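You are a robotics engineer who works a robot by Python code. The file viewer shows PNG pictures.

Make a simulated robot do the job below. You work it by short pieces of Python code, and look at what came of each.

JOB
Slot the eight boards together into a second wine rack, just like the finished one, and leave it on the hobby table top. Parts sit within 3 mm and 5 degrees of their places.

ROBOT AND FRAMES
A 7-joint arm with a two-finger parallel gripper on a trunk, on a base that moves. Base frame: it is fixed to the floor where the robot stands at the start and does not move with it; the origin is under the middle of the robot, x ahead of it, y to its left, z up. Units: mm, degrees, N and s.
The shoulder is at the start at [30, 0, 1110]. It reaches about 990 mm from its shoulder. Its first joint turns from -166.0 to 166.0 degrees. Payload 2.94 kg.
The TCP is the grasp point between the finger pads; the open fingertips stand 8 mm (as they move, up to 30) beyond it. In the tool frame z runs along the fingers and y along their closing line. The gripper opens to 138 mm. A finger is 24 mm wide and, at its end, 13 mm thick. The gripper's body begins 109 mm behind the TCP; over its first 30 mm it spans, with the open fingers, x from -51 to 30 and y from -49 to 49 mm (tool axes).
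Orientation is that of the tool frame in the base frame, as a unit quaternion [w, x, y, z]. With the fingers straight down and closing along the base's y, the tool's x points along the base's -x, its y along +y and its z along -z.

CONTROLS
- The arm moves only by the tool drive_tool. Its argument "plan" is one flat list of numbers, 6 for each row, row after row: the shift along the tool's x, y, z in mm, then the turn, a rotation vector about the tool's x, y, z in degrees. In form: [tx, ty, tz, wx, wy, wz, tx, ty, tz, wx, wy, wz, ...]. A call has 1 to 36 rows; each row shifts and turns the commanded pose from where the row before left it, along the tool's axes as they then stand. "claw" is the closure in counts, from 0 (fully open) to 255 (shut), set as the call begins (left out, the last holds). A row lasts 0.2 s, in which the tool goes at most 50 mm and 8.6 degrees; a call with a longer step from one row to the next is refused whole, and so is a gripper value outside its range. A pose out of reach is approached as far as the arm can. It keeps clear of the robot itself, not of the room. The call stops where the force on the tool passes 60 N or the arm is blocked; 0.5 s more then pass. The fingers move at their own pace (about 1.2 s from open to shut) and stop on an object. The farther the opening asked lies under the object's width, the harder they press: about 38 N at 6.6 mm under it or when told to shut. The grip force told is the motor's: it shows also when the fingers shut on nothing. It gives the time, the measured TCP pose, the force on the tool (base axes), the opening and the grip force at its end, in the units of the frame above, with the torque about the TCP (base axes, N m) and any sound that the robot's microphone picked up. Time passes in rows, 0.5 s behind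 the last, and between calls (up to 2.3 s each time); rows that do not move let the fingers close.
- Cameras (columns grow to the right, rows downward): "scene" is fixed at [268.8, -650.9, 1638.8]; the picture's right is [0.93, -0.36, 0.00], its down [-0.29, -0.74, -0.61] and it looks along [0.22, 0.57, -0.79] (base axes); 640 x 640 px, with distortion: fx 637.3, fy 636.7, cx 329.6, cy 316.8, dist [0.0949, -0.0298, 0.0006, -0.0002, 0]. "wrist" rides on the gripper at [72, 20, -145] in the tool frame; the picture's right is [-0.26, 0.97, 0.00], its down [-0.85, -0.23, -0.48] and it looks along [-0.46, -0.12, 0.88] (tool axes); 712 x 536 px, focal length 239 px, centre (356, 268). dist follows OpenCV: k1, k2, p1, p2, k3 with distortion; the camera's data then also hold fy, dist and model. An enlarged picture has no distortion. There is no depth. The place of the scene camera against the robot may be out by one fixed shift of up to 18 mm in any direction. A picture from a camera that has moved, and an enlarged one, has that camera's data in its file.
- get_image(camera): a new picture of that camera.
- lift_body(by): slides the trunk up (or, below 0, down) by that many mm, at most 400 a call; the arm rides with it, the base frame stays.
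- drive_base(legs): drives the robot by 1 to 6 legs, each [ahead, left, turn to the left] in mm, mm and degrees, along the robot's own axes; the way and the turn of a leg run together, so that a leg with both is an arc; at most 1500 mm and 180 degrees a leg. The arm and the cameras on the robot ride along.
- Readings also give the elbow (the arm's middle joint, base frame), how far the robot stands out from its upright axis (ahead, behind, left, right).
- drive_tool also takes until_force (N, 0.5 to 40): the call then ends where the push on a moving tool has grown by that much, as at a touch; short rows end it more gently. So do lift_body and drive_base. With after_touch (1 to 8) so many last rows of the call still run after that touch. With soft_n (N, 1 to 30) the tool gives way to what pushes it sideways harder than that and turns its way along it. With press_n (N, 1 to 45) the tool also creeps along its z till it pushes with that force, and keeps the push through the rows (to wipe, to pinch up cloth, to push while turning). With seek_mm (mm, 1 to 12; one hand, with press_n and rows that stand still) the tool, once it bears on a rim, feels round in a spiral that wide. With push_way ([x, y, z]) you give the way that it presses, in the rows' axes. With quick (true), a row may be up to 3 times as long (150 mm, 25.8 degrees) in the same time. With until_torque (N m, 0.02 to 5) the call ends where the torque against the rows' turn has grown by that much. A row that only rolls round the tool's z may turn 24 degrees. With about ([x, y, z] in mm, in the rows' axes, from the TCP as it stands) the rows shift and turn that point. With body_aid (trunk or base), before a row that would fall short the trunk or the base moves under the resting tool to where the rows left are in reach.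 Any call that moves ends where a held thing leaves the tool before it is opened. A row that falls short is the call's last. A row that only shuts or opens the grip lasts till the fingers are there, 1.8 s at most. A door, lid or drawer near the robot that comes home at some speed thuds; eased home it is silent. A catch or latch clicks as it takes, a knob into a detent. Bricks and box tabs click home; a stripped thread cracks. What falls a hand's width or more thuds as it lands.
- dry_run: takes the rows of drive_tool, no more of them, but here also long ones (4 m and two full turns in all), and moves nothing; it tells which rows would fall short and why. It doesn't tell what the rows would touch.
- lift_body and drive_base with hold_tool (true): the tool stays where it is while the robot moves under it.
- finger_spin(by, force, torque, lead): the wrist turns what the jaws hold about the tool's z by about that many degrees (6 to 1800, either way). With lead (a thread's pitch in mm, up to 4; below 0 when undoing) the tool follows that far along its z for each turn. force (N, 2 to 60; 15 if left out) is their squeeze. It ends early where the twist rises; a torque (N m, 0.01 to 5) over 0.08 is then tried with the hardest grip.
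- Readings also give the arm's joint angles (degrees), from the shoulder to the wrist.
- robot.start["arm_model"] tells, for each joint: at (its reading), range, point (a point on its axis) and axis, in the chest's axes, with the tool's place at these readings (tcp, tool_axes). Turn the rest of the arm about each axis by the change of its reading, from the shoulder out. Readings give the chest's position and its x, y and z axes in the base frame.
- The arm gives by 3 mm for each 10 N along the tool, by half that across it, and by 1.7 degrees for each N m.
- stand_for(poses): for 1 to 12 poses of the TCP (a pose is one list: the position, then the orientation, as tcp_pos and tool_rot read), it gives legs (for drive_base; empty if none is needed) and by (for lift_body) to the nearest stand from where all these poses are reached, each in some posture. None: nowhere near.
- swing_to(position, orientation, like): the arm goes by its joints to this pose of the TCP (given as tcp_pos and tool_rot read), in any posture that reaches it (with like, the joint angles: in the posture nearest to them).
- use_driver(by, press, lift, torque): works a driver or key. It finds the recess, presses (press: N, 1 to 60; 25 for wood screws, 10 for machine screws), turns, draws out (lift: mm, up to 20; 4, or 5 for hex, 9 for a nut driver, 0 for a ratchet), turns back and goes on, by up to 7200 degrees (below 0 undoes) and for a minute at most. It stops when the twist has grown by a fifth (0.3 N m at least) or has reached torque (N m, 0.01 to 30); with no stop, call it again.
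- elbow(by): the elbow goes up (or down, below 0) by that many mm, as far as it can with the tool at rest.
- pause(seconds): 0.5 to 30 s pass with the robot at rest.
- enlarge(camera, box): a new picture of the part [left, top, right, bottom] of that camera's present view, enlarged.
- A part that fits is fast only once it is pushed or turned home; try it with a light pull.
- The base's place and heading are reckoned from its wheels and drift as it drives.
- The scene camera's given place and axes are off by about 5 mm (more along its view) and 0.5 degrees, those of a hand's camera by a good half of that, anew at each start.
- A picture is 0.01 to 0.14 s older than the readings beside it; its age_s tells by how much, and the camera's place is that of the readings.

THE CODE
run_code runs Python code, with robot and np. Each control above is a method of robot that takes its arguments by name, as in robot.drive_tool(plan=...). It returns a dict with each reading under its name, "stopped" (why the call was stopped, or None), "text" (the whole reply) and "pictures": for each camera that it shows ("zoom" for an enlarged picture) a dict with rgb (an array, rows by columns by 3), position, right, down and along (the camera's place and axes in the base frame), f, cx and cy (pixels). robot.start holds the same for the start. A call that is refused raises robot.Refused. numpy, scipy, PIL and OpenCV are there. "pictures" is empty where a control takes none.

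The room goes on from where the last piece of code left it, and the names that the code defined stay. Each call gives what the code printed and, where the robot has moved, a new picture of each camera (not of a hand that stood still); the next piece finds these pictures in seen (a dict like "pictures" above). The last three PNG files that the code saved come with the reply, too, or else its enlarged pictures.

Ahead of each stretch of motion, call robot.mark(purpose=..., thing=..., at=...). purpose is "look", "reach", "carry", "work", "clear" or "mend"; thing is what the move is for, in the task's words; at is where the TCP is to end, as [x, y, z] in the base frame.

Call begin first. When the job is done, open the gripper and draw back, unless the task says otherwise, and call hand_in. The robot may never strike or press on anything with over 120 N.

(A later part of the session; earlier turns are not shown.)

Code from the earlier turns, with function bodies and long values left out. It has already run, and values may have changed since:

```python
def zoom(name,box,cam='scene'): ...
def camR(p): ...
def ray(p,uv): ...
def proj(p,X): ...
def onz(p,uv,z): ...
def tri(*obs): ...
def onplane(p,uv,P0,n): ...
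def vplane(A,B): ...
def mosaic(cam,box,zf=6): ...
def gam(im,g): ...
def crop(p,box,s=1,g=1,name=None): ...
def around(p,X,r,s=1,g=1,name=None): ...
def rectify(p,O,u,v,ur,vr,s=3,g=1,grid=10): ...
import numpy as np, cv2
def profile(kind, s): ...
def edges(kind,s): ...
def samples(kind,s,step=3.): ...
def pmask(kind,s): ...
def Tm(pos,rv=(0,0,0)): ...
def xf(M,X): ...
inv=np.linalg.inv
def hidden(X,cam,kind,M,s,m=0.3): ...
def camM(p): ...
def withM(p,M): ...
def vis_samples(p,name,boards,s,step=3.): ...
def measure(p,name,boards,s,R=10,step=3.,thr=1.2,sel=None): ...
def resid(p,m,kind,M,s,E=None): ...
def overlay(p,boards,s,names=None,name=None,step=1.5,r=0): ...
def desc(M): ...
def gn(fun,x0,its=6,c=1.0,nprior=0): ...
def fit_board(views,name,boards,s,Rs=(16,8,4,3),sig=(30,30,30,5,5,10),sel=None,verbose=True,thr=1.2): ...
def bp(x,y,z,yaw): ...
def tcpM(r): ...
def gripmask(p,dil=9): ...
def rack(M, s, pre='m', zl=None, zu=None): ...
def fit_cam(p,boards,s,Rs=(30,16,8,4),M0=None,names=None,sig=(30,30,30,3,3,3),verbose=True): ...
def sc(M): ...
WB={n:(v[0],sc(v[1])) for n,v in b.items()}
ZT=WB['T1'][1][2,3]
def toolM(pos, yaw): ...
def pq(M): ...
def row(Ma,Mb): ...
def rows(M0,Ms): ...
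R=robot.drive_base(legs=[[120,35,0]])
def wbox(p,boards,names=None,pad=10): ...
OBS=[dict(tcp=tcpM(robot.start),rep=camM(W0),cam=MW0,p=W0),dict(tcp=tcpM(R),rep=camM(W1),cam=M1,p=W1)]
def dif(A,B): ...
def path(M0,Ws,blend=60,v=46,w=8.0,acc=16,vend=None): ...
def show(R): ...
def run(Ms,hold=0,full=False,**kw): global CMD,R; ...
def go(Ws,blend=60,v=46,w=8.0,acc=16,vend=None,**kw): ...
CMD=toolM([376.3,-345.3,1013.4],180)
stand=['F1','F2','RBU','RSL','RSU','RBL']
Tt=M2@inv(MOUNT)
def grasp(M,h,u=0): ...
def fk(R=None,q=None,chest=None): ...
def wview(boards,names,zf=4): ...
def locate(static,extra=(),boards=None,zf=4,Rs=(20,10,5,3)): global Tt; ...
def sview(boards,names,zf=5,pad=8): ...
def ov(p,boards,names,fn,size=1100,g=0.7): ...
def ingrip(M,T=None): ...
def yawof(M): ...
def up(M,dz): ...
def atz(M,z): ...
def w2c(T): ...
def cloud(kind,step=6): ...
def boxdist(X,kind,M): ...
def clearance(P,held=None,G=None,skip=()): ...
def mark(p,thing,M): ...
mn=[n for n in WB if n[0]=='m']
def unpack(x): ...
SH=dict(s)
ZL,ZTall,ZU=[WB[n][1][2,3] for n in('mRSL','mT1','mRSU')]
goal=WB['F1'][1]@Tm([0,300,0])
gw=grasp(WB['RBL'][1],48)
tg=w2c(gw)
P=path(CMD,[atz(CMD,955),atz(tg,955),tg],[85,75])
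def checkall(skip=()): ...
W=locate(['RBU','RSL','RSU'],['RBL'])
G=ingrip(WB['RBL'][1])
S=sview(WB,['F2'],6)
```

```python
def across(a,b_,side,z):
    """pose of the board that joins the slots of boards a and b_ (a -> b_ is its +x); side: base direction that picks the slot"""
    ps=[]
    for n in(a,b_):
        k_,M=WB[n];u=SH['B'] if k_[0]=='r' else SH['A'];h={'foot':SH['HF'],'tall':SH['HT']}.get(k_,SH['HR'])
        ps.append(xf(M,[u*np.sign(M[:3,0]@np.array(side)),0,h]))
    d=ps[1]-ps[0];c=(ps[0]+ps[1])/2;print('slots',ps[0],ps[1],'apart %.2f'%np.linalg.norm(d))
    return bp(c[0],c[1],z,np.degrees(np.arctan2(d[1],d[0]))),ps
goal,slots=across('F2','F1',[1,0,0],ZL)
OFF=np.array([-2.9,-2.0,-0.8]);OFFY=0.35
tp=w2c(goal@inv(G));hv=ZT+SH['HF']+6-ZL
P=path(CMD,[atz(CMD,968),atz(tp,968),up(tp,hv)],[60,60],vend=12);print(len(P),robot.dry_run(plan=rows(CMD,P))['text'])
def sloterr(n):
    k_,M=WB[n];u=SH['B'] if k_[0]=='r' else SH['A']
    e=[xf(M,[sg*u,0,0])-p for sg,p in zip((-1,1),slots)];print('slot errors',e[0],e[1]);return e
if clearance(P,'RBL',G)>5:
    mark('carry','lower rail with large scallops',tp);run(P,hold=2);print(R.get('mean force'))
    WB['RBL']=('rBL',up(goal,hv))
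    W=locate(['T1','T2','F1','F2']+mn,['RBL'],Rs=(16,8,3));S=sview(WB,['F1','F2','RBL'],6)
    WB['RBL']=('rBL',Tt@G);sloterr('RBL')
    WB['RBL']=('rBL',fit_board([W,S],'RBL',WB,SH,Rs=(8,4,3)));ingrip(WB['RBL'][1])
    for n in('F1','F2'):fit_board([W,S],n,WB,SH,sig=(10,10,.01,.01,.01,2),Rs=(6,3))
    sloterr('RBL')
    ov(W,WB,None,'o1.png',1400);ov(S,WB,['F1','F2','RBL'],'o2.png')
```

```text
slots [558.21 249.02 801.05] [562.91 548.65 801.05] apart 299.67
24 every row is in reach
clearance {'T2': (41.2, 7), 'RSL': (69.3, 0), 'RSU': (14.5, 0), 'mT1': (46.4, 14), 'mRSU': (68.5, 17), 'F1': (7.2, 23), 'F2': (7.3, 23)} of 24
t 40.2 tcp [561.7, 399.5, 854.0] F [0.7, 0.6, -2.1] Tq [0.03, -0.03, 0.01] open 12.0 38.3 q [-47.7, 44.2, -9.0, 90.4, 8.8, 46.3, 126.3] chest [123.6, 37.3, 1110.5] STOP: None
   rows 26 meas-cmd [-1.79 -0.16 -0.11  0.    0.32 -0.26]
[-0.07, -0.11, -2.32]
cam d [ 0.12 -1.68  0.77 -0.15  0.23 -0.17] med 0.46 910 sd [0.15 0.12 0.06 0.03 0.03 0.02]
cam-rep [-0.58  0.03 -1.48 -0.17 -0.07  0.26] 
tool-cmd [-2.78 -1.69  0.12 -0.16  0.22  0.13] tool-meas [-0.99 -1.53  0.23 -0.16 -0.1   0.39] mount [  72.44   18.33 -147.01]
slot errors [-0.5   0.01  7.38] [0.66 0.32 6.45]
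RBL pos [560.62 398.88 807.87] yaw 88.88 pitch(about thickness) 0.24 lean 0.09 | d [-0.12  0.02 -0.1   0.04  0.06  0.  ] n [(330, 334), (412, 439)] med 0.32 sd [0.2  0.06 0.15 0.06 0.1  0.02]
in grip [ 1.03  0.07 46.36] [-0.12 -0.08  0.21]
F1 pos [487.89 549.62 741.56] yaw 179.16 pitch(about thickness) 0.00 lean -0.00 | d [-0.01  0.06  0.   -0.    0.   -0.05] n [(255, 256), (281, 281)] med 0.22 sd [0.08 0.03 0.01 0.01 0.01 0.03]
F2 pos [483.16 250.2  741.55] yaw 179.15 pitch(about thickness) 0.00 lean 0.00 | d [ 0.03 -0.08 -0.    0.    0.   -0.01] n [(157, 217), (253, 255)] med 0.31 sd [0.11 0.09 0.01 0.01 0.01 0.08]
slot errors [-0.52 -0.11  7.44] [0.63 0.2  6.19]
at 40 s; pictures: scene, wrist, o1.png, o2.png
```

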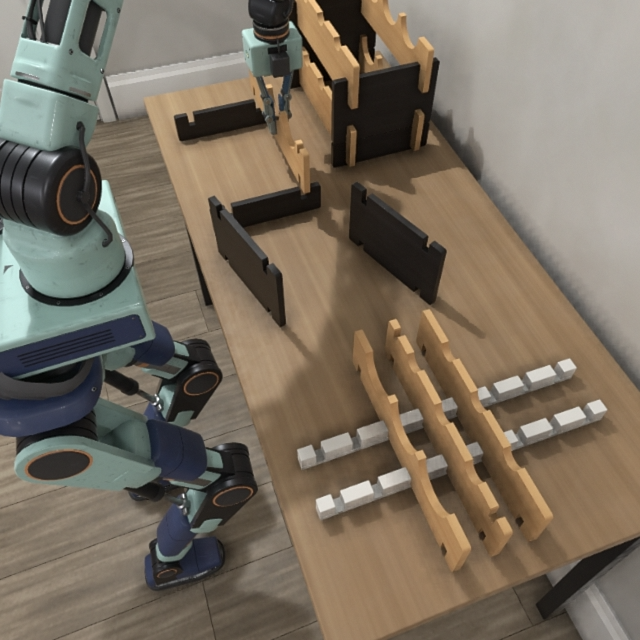

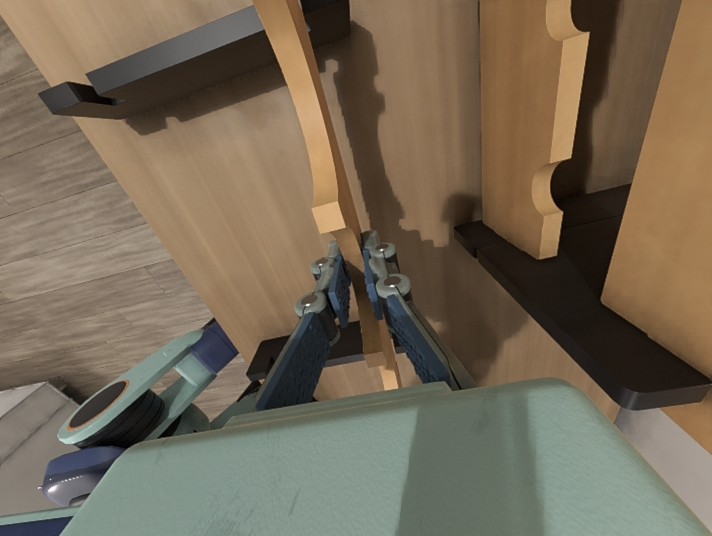

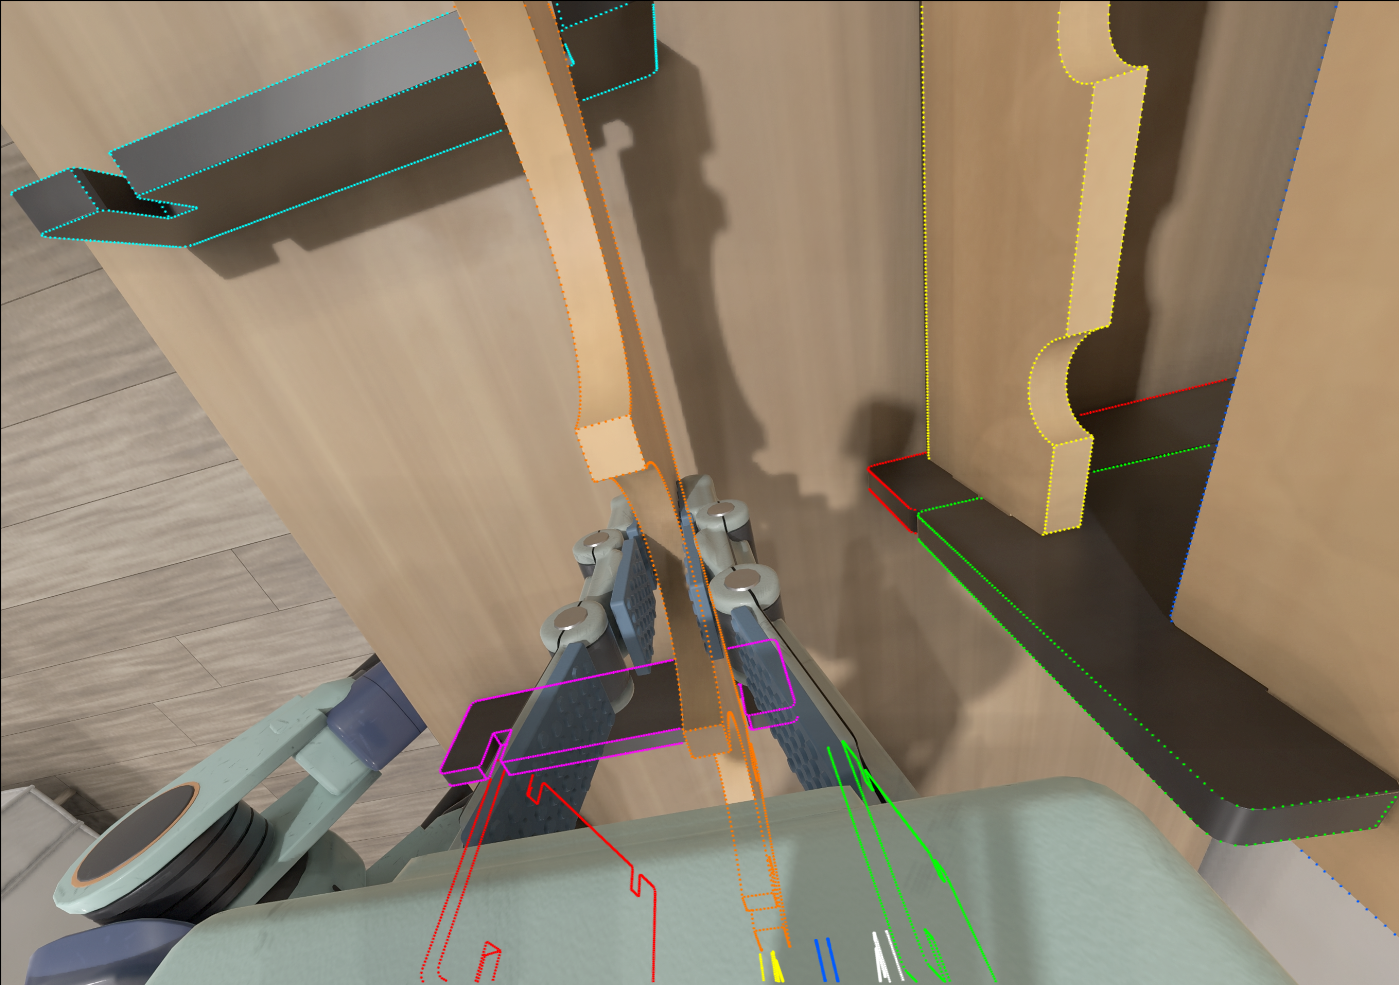

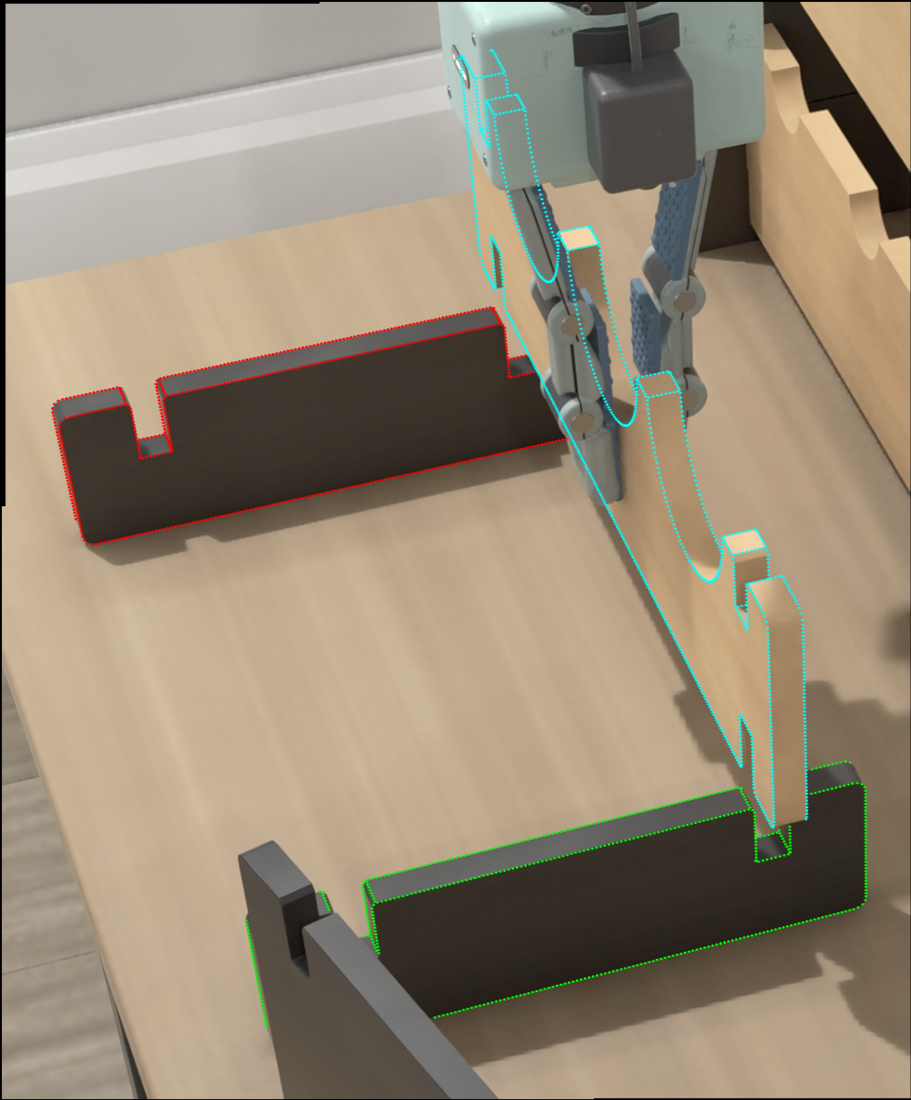

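```python
def descend(total,d=(0,0),dyaw=0,uf=10,hold=2):
    zs=[];z=0
    while total-z>7.5:z+=4.9;zs.append(z)
    rem=total-z;zs+=[z+rem*0.6,total]
    Ms=[]
    for z in zs:
        M=Tm([d[0],d[1],-z])@CMD;M[:3,:3]=Tm([0,0,0],[0,0,dyaw])[:3,:3]@M[:3,:3];Ms.append(M)
    run(Ms,hold=hold,until_force=uf);print('mean force',R.get('mean force'),[l for l in R['text'].split('\n') if 'sound' in l.lower() or 'heard' in l.lower()])
descend(WB['RBL'][1][2,3]-ZL+1.8)
WB['RBL']=('rBL',goal)
W=locate(['T1','T2']+mn,['RBL','F1','F2'],Rs=(16,8,3));S=sview(WB,['F1','F2','RBL'],6)
WB['RBL']=('rBL',Tt@G)
WB['RBL']=('rBL',fit_board([W,S],'RBL',WB,SH,Rs=(8,4,3)));ingrip(WB['RBL'][1])
for n in('F1','F2'):fit_board([W,S],n,WB,SH,Rs=(6,3))
print(ZL);ov(S,WB,['F1','F2','RBL'],'o2.png')
```

```text
t 43.4 tcp [561.8, 399.6, 798.2] F [-1.8, -0.1, 3.9] Tq [0.02, 0.0, 0.07] open 12.0 37.8 q [-47.1, 50.3, -8.2, 90.1, 10.0, 40.5, 125.4] chest [123.2, 37.0, 1110.6] STOP: None
   rows 15 meas-cmd [-1.69 -0.06  2.29  0.16  0.32 -0.26]
mean force [-0.64, -0.2, 3.33] []
cam d [-0.15 -0.84  0.3  -0.2   0.14 -0.22] med 0.17 297 sd [0.2  0.2  0.15 0.04 0.05 0.05]
cam-rep [-0.98 -0.38 -0.66 -0.2   0.04  0.27] 
tool-cmd [-2.55 -1.83  1.65 -0.01  0.21  0.14] tool-meas [-0.86 -1.77 -0.64 -0.17 -0.11  0.4 ] mount [  72.67   18.84 -145.31]
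RBL pos [560.92 398.89 751.22] yaw 88.89 pitch(about thickness) 0.06 lean -0.05 | d [-0.09 -0.04 -0.08 -0.09  0.03  0.  ] n [(297, 304), (324, 361)] med 0.28 sd [0.23 0.06 0.17 0.06 0.11 0.02]
in grip [ 1.07  0.13 46.34] [-0.26 -0.05  0.21]
F1 pos [488.64 549.72 741.78] yaw 179.17 pitch(about thickness) 0.09 lean -0.08 | d [-0.75 -0.05  0.22 -0.08  0.09 -0.04] n [(125, 125), (257, 259)] med 0.18 sd [0.15 0.08 0.16 0.06 0.13 0.07]
F2 pos [483.03 250.09 741.53] yaw 179.12 pitch(about thickness) -0.01 lean 0.04 | d [ 0.15  0.03 -0.03  0.04 -0.01 -0.04] n [(68, 142), (223, 224)] med 0.21 sd [0.14 0.17 0.14 0.25 0.11 0.1 ]
751.4655380096513
at 43 s; pictures: scene, wrist, o2.png
```

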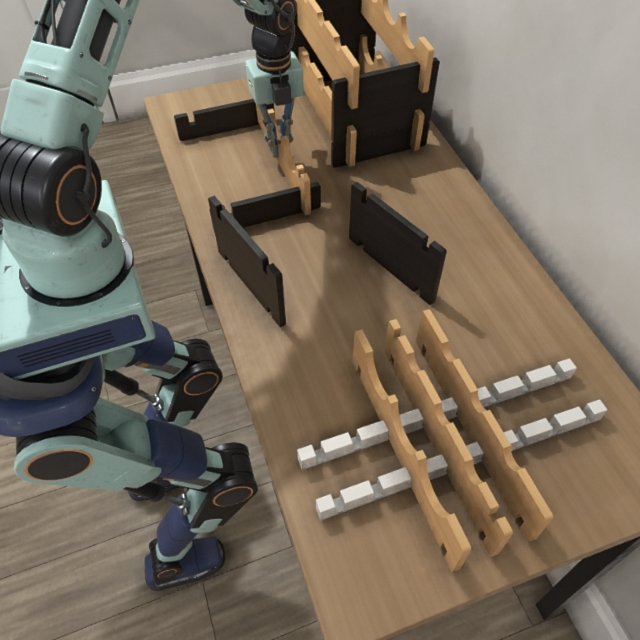

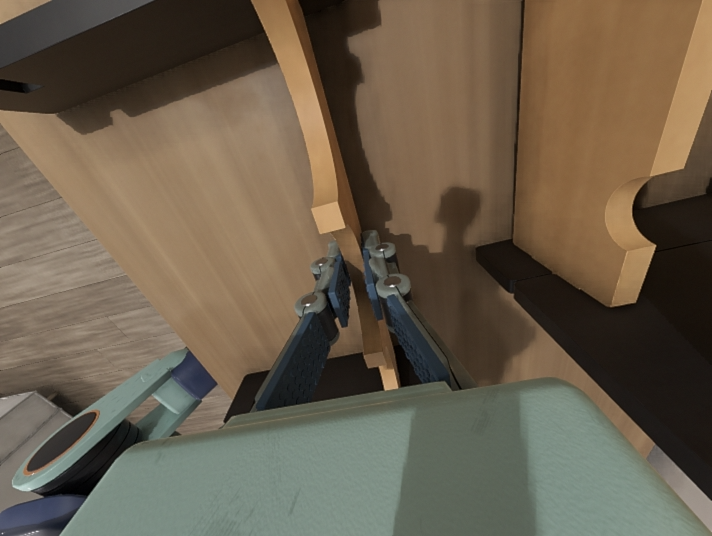

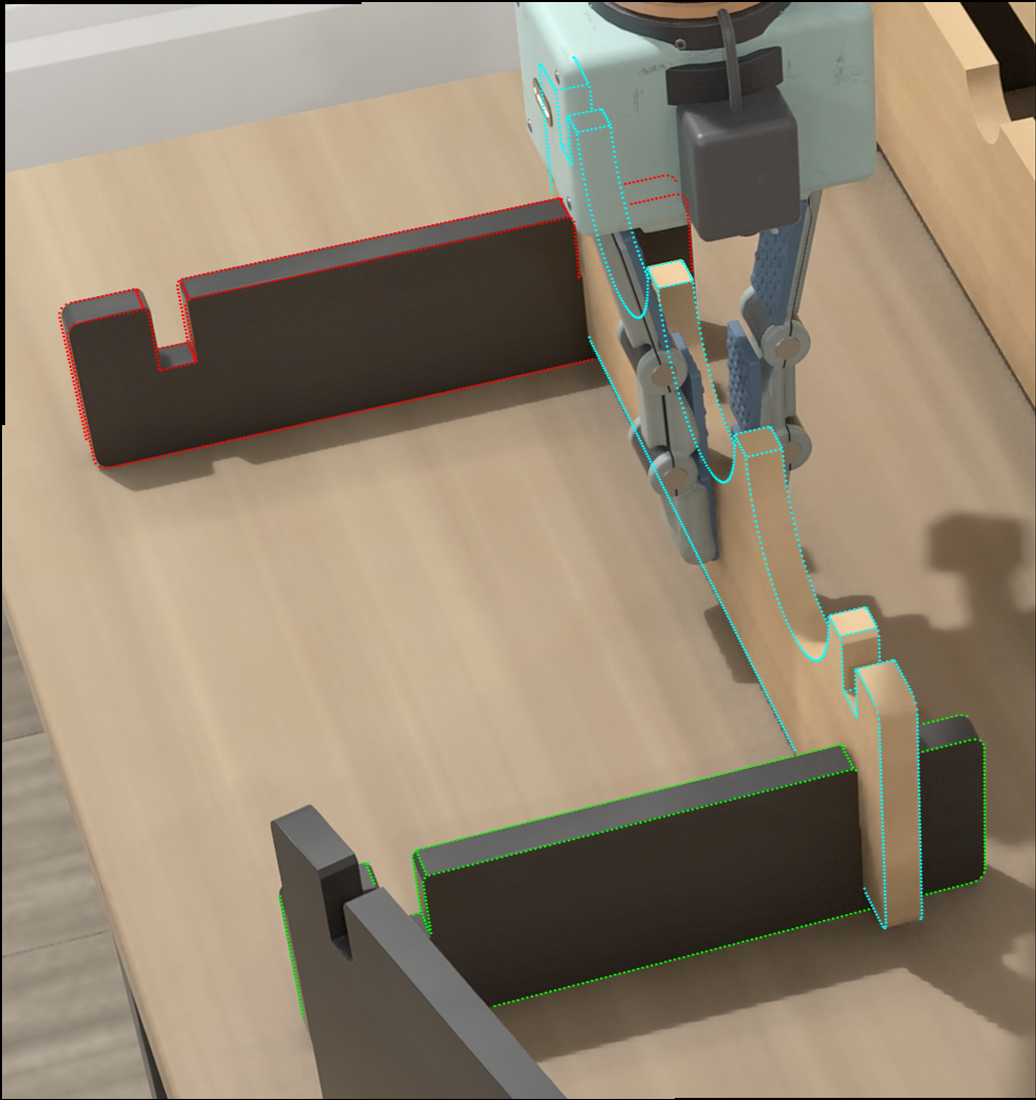

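```python
UPR=(10,10,.01,.01,.01,2)
for n in('F1','F2'):WB[n]=('foot',fit_board([W,S],n,WB,SH,sig=UPR,Rs=(6,3)))
mark('clear','lower rail with large scallops',up(CMD,120))
run([],hold=1,claw=200)
OFF=np.array([-2.8,-1.4,-0.6]);OFFY=0.25
gw=grasp(WB['RSL'][1],68);tg=w2c(gw)
P=path(CMD,[atz(CMD,955),atz(tg,955),tg],[65,65])
if clearance(P)>3:
    mark('reach','lower rail with small scallops',tg);run(P)
    W=locate(['RBU','RSL','RSU']);print('grasp error',dif(Tt,gw))
    S=checkall()
```

```text
F1 pos [488.59 549.79 741.56] yaw 179.20 pitch(about thickness) 0.00 lean -0.00 | d [-0.71 -0.12  0.   -0.    0.   -0.01] n [(125, 125), (257, 259)] med 0.35 sd [0.13 0.04 0.01 0.01 0.01 0.04]
F2 pos [483.03 250.1  741.56] yaw 179.11 pitch(about thickness) 0.00 lean 0.00 | d [ 0.15  0.03 -0.    0.   -0.   -0.05] n [(67, 142), (223, 224)] med 0.20 sd [0.13 0.1  0.01 0.01 0.01 0.09]
t 44.6 tcp [561.7, 399.6, 798.2] F [0.3, 0.2, 0.1] Tq [0.03, -0.01, 0.0] open 29.4 0.0 q [-47.1, 50.2, -8.2, 90.2, 10.0, 40.4, 125.4] chest [123.5, 37.2, 1110.5] STOP: None
   rows 1 meas-cmd [-1.79 -0.06  2.29  0.16  0.32 -0.26]
clearance {'RBL': (9.4, 2), 'mF1': (63.8, 0), 'mT1': (49.0, 0), 'T2': (48.2, 10), 'RSL': (9.2, 23), 'RSU': (9.2, 23), 'RBU': (14.7, 23)} of 24
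t 49.9 tcp [567.9, -306.2, 818.7] F [0.1, 0.1, -0.6] Tq [0.01, 0.01, -0.01] open 29.4 0.1 q [25.6, 48.3, -19.6, 92.5, 21.4, 43.2, 36.3] chest [123.5, 37.2, 1110.5] STOP: None
   rows 24 meas-cmd [-1.17 -0.69  0.82  0.17  0.32  0.09]
cam d [-0.25 -1.1   0.85 -0.19  0.08 -0.22] med 0.28 935 sd [0.11 0.15 0.07 0.06 0.04 0.02]
cam-rep [-1.08 -0.38 -1.27 -0.17  0.08  0.23] 
tool-cmd [-2.46 -1.88  0.34  0.02  0.26  0.48] tool-meas [-1.3  -1.19 -0.48 -0.14 -0.07  0.39] mount [  73.16   18.63 -146.11]
grasp error [ 0.34 -0.48  0.94  0.02  0.26  0.23]
T1 edges found 416/446; T2 edges found 175/214; F1 edges found 168/168; F2 edges found 216/224; RBU edges found 569/604; RSL edges found 397/480; RSU edges found 326/416; RBL edges found 429/521;
at 50 s; pictures: scene, wrist, o2.png
```

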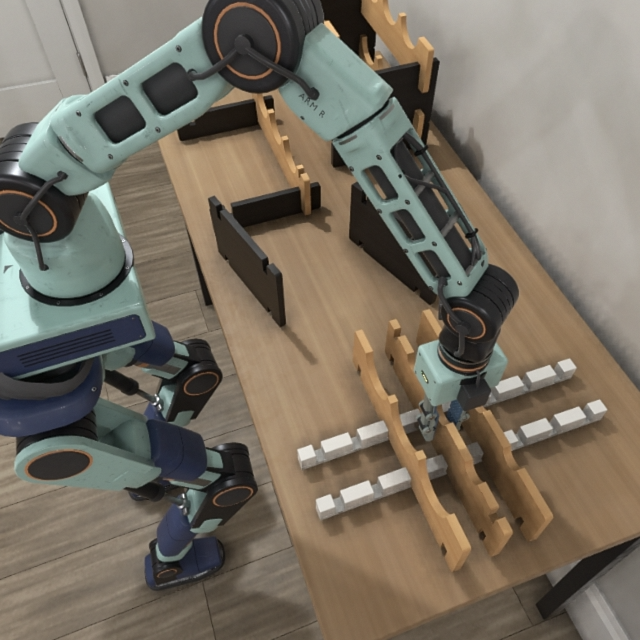

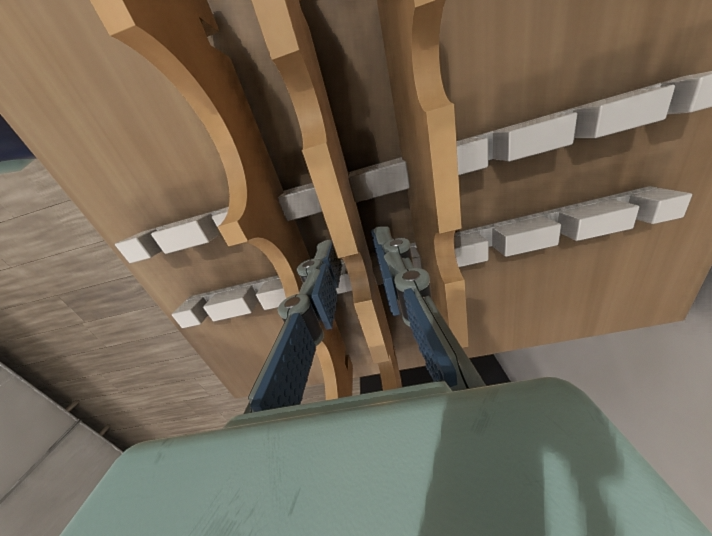

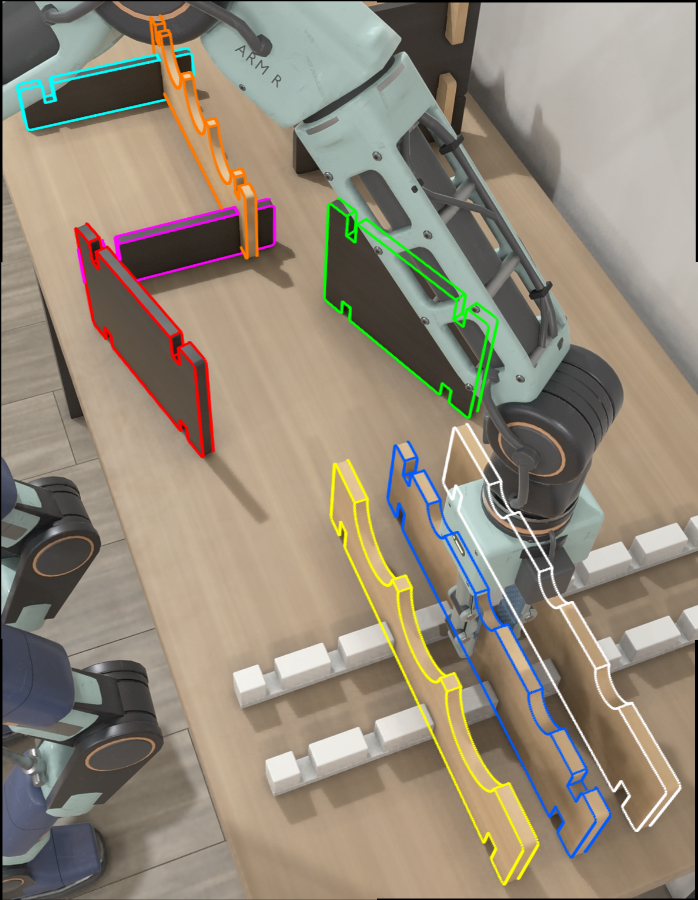

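```python
run([],hold=1,claw=255)
W=locate(['RBU','RSU'],['RSL']);S=sview(WB,['RSL'])
WB['RSL']=('rSL',fit_board([W,S],'RSL',WB,SH,Rs=(8,4,3)));G=ingrip(WB['RSL'][1])
assert 10<R['opening']<13.5
goal,slots=across('F2','F1',[-1,0,0],ZL)
OFF=np.array([-2.9,-2.0,-0.4]);OFFY=0.25
tp=w2c(goal@inv(G));hv=ZT+SH['HF']+6-ZL
P=path(CMD,[atz(CMD,985),atz(tp,985),up(tp,hv)],[60,60],vend=12);print(len(P),robot.dry_run(plan=rows(CMD,P))['text'])
if clearance(P,'RSL',G)>5:
    mark('carry','lower rail with small scallops',tp);run(P,hold=2);print(R.get('mean force'))
    WB['RSL']=('rSL',up(goal,hv))
    W=locate(['T1','T2','F1','F2']+mn,['RSL','RBL'],Rs=(16,8,3));S=sview(WB,['F1','F2','RSL','RBL'],6)
    WB['RSL']=('rSL',Tt@G);sloterr('RSL')
    WB['RSL']=('rSL',fit_board([W,S],'RSL',WB,SH,Rs=(8,4,3)));ingrip(WB['RSL'][1])
    WB['RBL']=('rBL',fit_board([W,S],'RBL',WB,SH,Rs=(8,4,3)))
    for n in('F1','F2'):WB[n]=('foot',fit_board([W,S],n,WB,SH,sig=UPR,Rs=(6,3)))
    goal,slots=across('F2','F1',[-1,0,0],ZL);sloterr('RSL')
    ov(W,WB,None,'o1.png',1100);ov(S,WB,['F1','F2','RBL','RSL'],'o2.png')
```

```text
t 50.6 tcp [568.0, -306.1, 818.8] F [-0.2, 0.0, 0.3] Tq [-0.02, 0.03, -0.02] open 12.0 38.0 q [25.6, 48.3, -19.6, 92.5, 21.4, 43.1, 36.3] chest [123.5, 37.2, 1110.5] STOP: None
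   rows 1 meas-cmd [-1.07 -0.59  0.92  0.17  0.32  0.09]
cam d [-0.26 -1.1   0.74 -0.2   0.13 -0.2 ] med 0.20 645 sd [0.15 0.16 0.08 0.06 0.05 0.03]
cam-rep [-1.08 -0.33 -1.17 -0.19  0.04  0.24] 
tool-cmd [-2.39 -1.81  0.46 -0.01  0.19  0.48] tool-meas [-1.33 -1.22 -0.46 -0.18 -0.13  0.39] mount [  73.16   18.43 -146.01]
RSL pos [ 566.43 -306.89  749.23] yaw 88.86 pitch(about thickness) -0.00 lean 0.23 | d [ 0.02 -0.17 -0.05  0.23 -0.    0.  ] n [(269, 280), (440, 484)] med 0.19 sd [0.11 0.06 0.13 0.05 0.07 0.02]
in grip [ 0.44 -0.01 69.11] [0.03 0.02 0.23]
slots [408.01 251.26 801.05] [413.56 550.83 801.05] apart 299.62
24 every row is in reach
clearance {'RBU': (14.7, 0), 'RSU': (9.2, 0), 'T1': (31.5, 20), 'F1': (6.9, 23), 'F2': (6.8, 23)} of 24
t 55.9 tcp [411.5, 402.9, 877.4] F [-0.3, 0.4, -2.3] Tq [-0.03, 0.0, -0.01] open 12.0 37.6 q [-50.2, 29.8, 5.5, 112.9, -4.5, 37.6, 149.7] chest [123.6, 37.3, 1110.5] STOP: None
   rows 26 meas-cmd [-2.15  0.27  0.84  0.    0.   -0.22]
[0.0, 0.5, -2.77]
cam d [ 0.6  -0.98 -0.13 -0.08  0.14 -0.36] med 0.19 575 sd [0.31 0.29 0.15 0.04 0.05 0.03]
cam-rep [-0.16 -0.29 -0.35 -0.07  0.07  0.39] 
tool-cmd [-4.6  -2.22  0.33 -0.14  0.08  0.16] tool-meas [-2.45 -2.5  -0.51 -0.14  0.08  0.38] mount [  71.7    16.98 -145.1 ]
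slot errors [-2.07 -0.56  7.05] [-1.6  -0.18  6.4 ]
RSL pos [408.88 400.58 807.67] yaw 88.81 pitch(about thickness) 0.17 lean 0.14 | d [-0.1   0.07 -0.11  0.03  0.04 -0.03] n [(272, 285), (317, 330)] med 0.22 sd [0.16 0.06 0.15 0.05 0.09 0.02]
in grip [ 0.35 -0.08 69.22] [ 0.06 -0.02  0.27]
RBL pos [560.9  398.93 751.29] yaw 88.88 pitch(about thickness) 0.00 lean 0.02 | d [ 0.04  0.03  0.07  0.07 -0.06 -0.01] n [(449, 449), (516, 521)] med 0.21 sd [0.09 0.08 0.1  0.06 0.05 0.03]
F1 pos [488.55 549.82 741.56] yaw 179.23 pitch(about thickness) 0.00 lean -0.00 | d [ 0.04 -0.03  0.    0.    0.    0.03] n [(93, 98), (197, 201)] med 0.22 sd [0.11 0.09 0.01 0.01 0.01 0.08]
F2 pos [483.   250.05 741.56] yaw 179.11 pitch(about thickness) 0.00 lean -0.00 | d [ 0.03  0.05 -0.   -0.   -0.    0.  ] n [(137, 152), (200, 201)] med 0.22 sd [0.12 0.1  0.01 0.01 0.01 0.11]
slots [407.97 251.21 801.05] [413.52 550.82 801.05] apart 299.67
slot errors [-2.2  -0.59  7.05] [-1.54 -0.27  6.18]
at 56 s; pictures: scene, wrist, o1.png, o2.png
```

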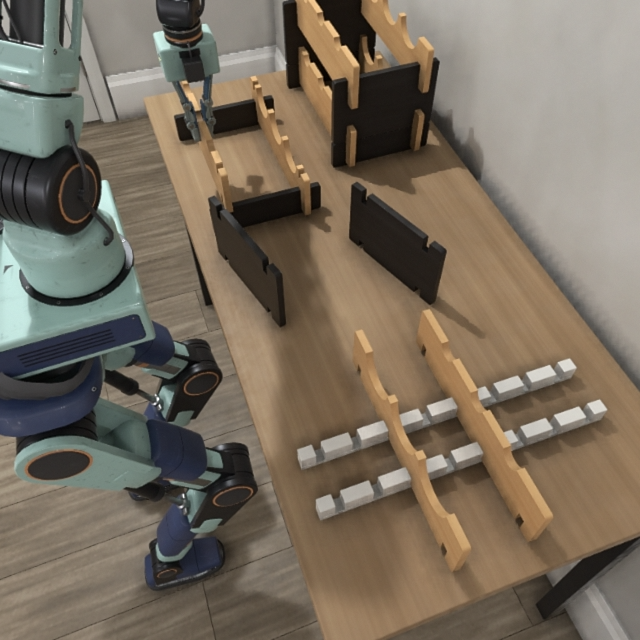

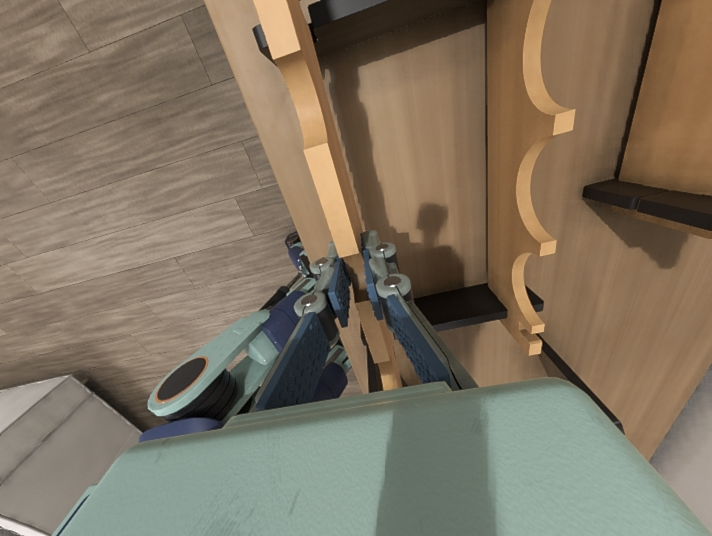

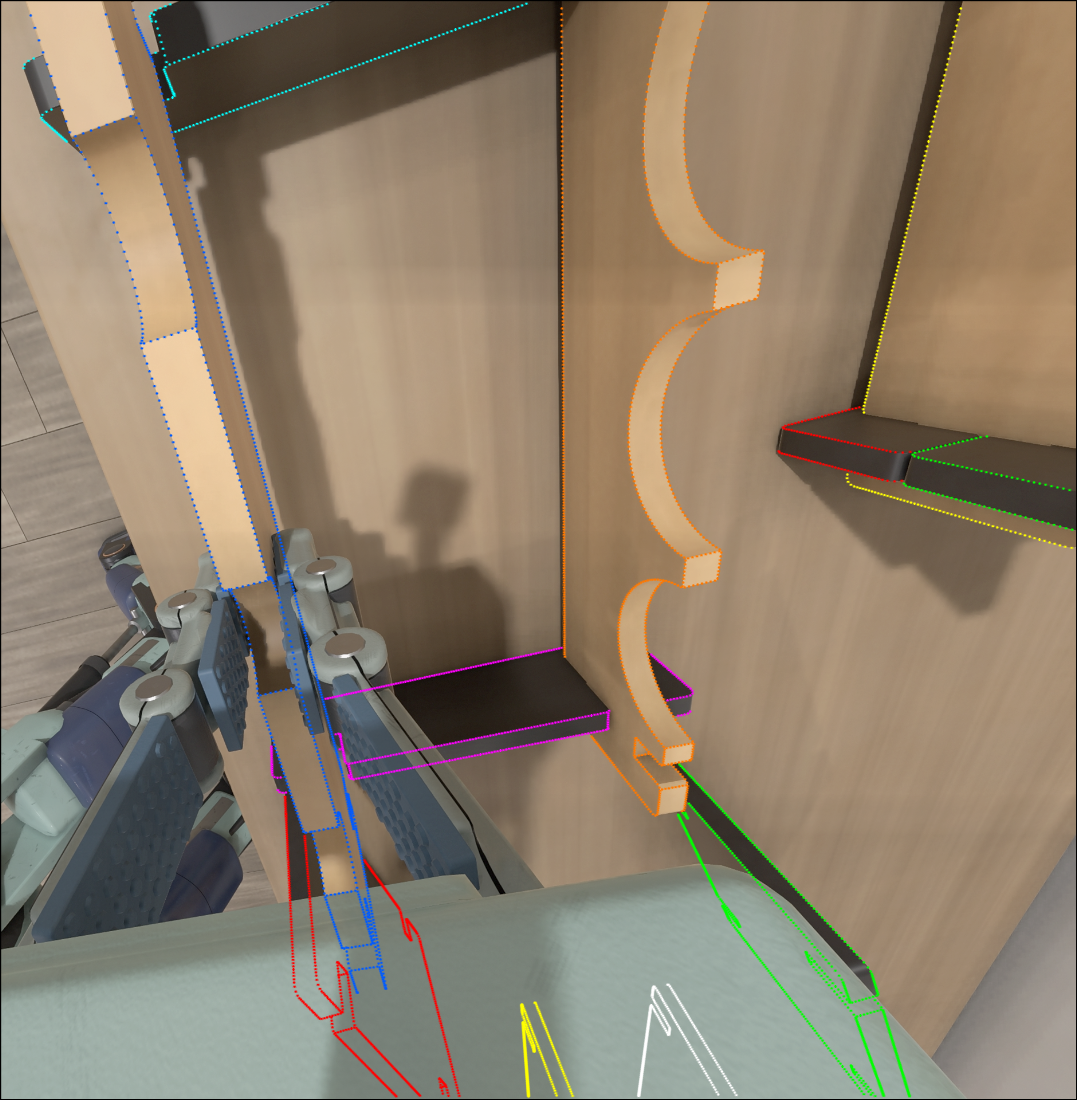

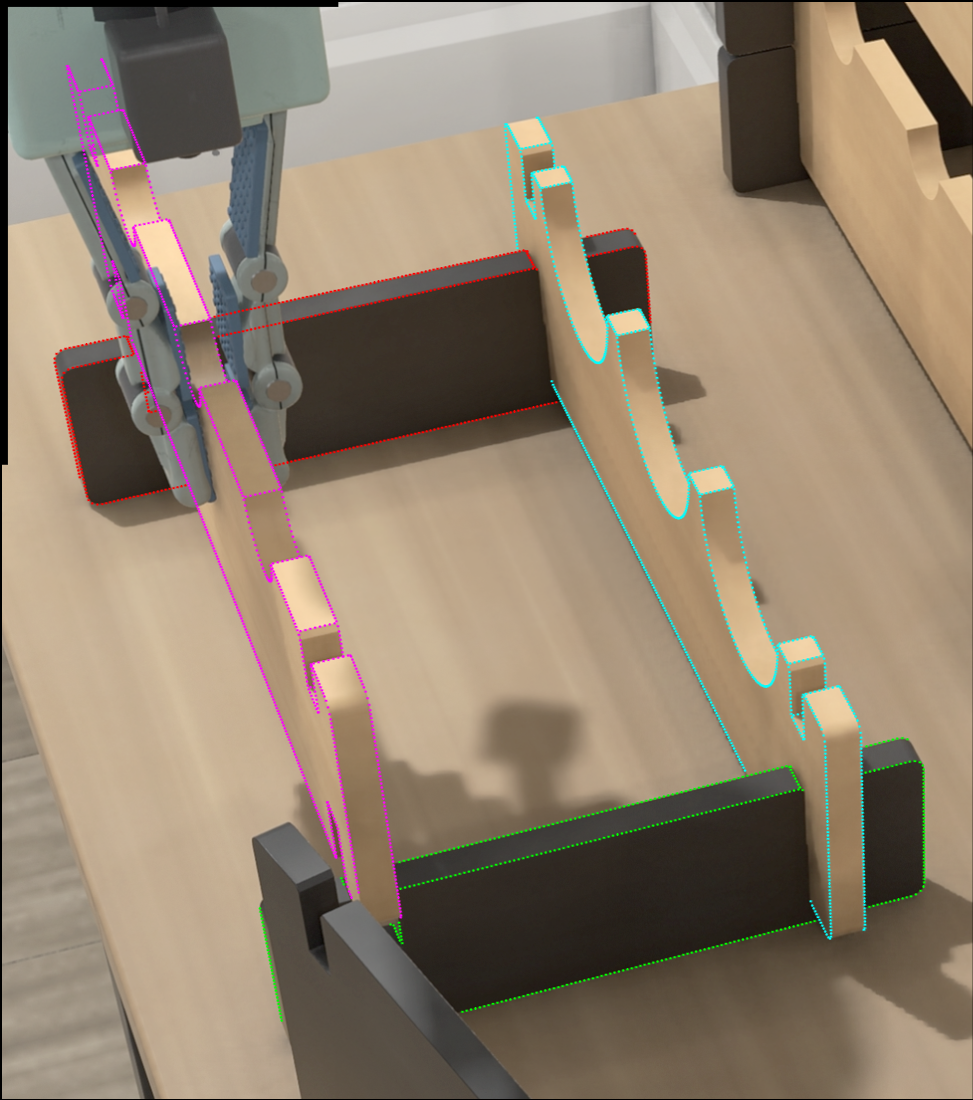

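```python
run([Tm([1.6,0.5,-3.0])@CMD])
def seeheld(n,static,pic=True):
    global W,S
    WB[n]=(WB[n][0],CMD@inv(OBS[-1]['cmd'])@Tt@G)
    W=locate(static,[n],Rs=(16,8,3));S=sview(WB,[n]+[a for a in static if a[0]=='F'],6)
    WB[n]=(WB[n][0],Tt@G)
    WB[n]=(WB[n][0],fit_board([W,S],n,WB,SH,Rs=(8,4,3)));ingrip(WB[n][1])
    if pic:ov(S,WB,[a for a in WB if a[0]!='m'],'o2.png',900)
    return sloterr(n)
e=seeheld('RSL',['F1','F2','RBL','T2']+mn)
```

```text
t 56.5 tcp [411.0, 402.1, 874.2] F [0.1, -0.1, -1.3] Tq [0.05, -0.01, -0.03] open 12.0 37.8 q [-50.1, 30.4, 5.4, 112.6, -4.5, 37.3, 149.6] chest [123.6, 37.4, 1110.5] STOP: None
   rows 1 meas-cmd [-4.25 -1.03  0.64 -0.08  0.08 -0.22]
cam d [-0.23 -0.58 -0.04 -0.17  0.16 -0.26] med 0.21 958 sd [0.15 0.19 0.1  0.03 0.03 0.02]
cam-rep [-1.07 -0.43 -0.24 -0.17  0.03  0.31] 
tool-cmd [-4.49 -2.16 -0.51 -0.18  0.13  0.17] tool-meas [-0.24 -1.13 -1.15 -0.1   0.04  0.39] mount [  73.17   19.94 -144.43]
RSL pos [410.51 401.1  803.84] yaw 88.81 pitch(about thickness) 0.21 lean 0.19 | d [-0.1   0.09 -0.11  0.04  0.05 -0.05] n [(270, 279), (315, 325)] med 0.24 sd [0.16 0.06 0.16 0.05 0.1  0.02]
in grip [ 0.34 -0.1  69.22] [ 0.07 -0.03  0.28]
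slot errors [-0.57 -0.08  3.34] [0.1  0.24 2.22]
at 57 s; pictures: scene, wrist, o2.png
```

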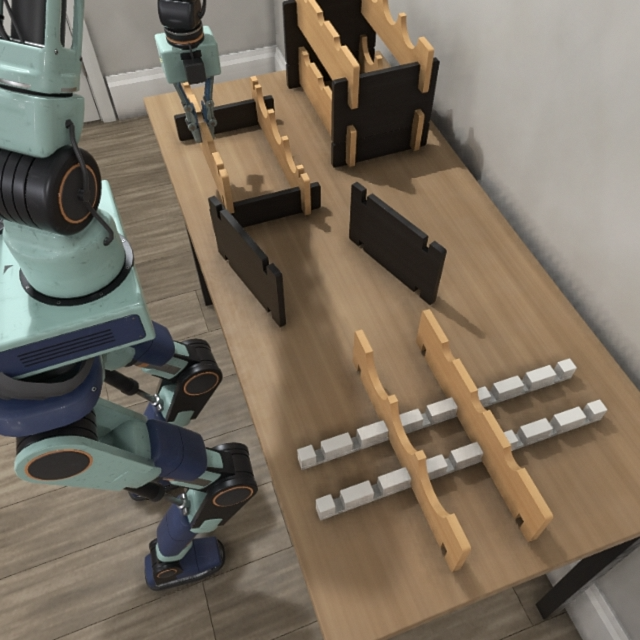

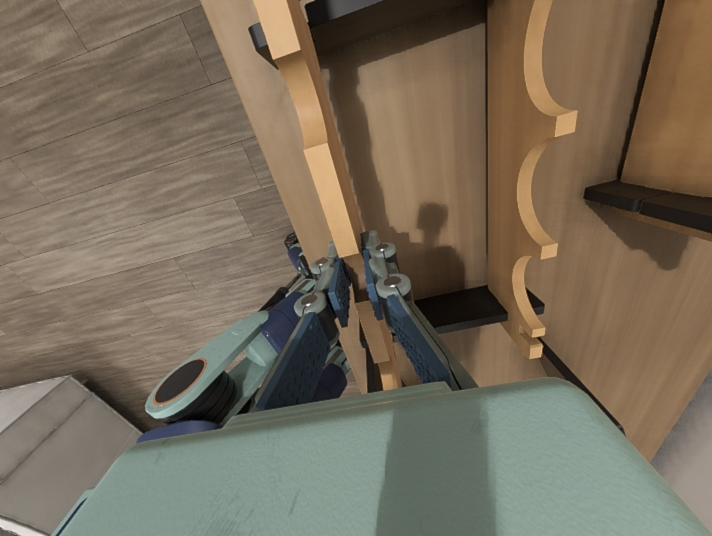

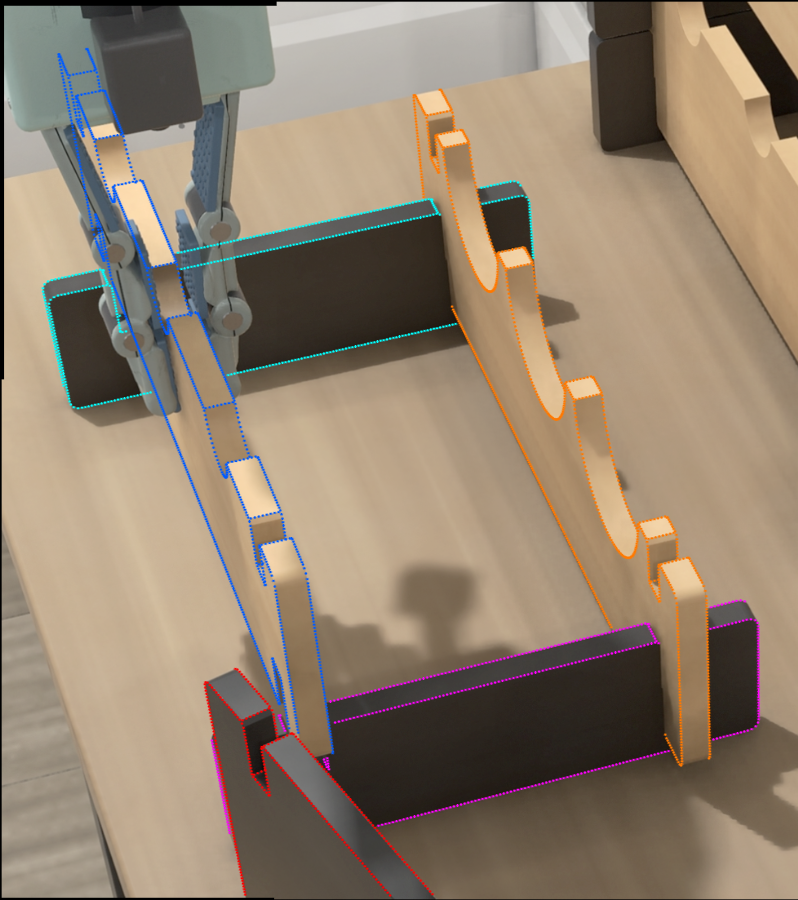

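```python
descend(WB['RSL'][1][2,3]-ZL+1.8,d=(0.2,0))
e=seeheld('RSL',['RBL','T2']+mn)
S=sview(WB,['F1','F2','RSL','RBL','T1'],6)
for n in('F1','F2','T1'):WB[n]=(WB[n][0],fit_board([W,S],n,WB,SH,sig=UPR,Rs=(6,3)))
WB['RBL']=('rBL',fit_board([W,S],'RBL',WB,SH,Rs=(6,3)))
```

```text
t 59.5 tcp [412.8, 403.1, 820.5] F [-1.0, -0.8, 2.4] Tq [-0.13, 0.02, -0.05] open 12.0 37.5 q [-51.0, 37.0, 4.2, 112.7, -4.9, 30.4, 149.8] chest [123.3, 37.0, 1110.5] STOP: None
   rows 14 meas-cmd [-2.65 -0.03  1.11  0.08 -0.08 -0.22]
mean force [-0.94, -0.49, 2.32] []
cam d [-2.02  0.37  0.79 -0.19  0.18 -0.23] med 0.32 507 sd [0.2  0.22 0.15 0.04 0.05 0.04]
cam-rep [-3.14 -1.11 -0.52 -0.19  0.    0.29] 
tool-cmd [-4.48 -2.23  0.99 -0.08 -0.04  0.3 ] tool-meas [-1.83 -2.21 -0.12 -0.16  0.04  0.52] mount [  72.98   20.26 -145.67]
RSL pos [411.2  401.06 751.65] yaw 89.04 pitch(about thickness) 0.11 lean -0.08 | d [-0.19 -0.19  0.37 -0.07  0.05  0.05] n [(226, 231), (223, 257)] med 0.41 sd [0.17 0.08 0.24 0.06 0.12 0.03]
in grip [ 0.26  0.17 68.74] [-0.04 -0.03  0.18]
slot errors [  0.72  -0.13 -49.12] [  0.2    0.21 -49.69]
F1 pos [489.56 549.99 741.56] yaw 179.23 pitch(about thickness) -0.00 lean -0.00 | d [-1.01 -0.19  0.    0.   -0.   -0.  ] n [(23, 37), (186, 200)] med 0.26 sd [0.17 0.11 0.01 0.01 0.01 0.1 ]
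F2 pos [483.2  250.15 741.56] yaw 179.05 pitch(about thickness) 0.00 lean -0.00 | d [-0.19 -0.11  0.   -0.    0.   -0.07] n [(156, 171), (195, 196)] med 0.23 sd [0.12 0.09 0.01 0.01 0.01 0.09]
T1 pos [398.2   94.08 741.56] yaw 103.51 pitch(about thickness) -0.00 lean -0.00 | d [-0.12  0.06  0.   -0.   -0.   -0.01] n [(4, 4), (443, 446)] med 0.24 sd [0.17 0.07 0.01 0.01 0.01 0.04]
RBL pos [561.21 398.43 750.76] yaw 88.70 pitch(about thickness) 0.22 lean 0.21 | d [-0.5  -0.32 -0.53  0.19  0.22 -0.18] n [(380, 380), (525, 529)] med 0.54 sd [0.09 0.08 0.09 0.07 0.05 0.03]
at 60 s; pictures: scene, wrist, o2.png
```

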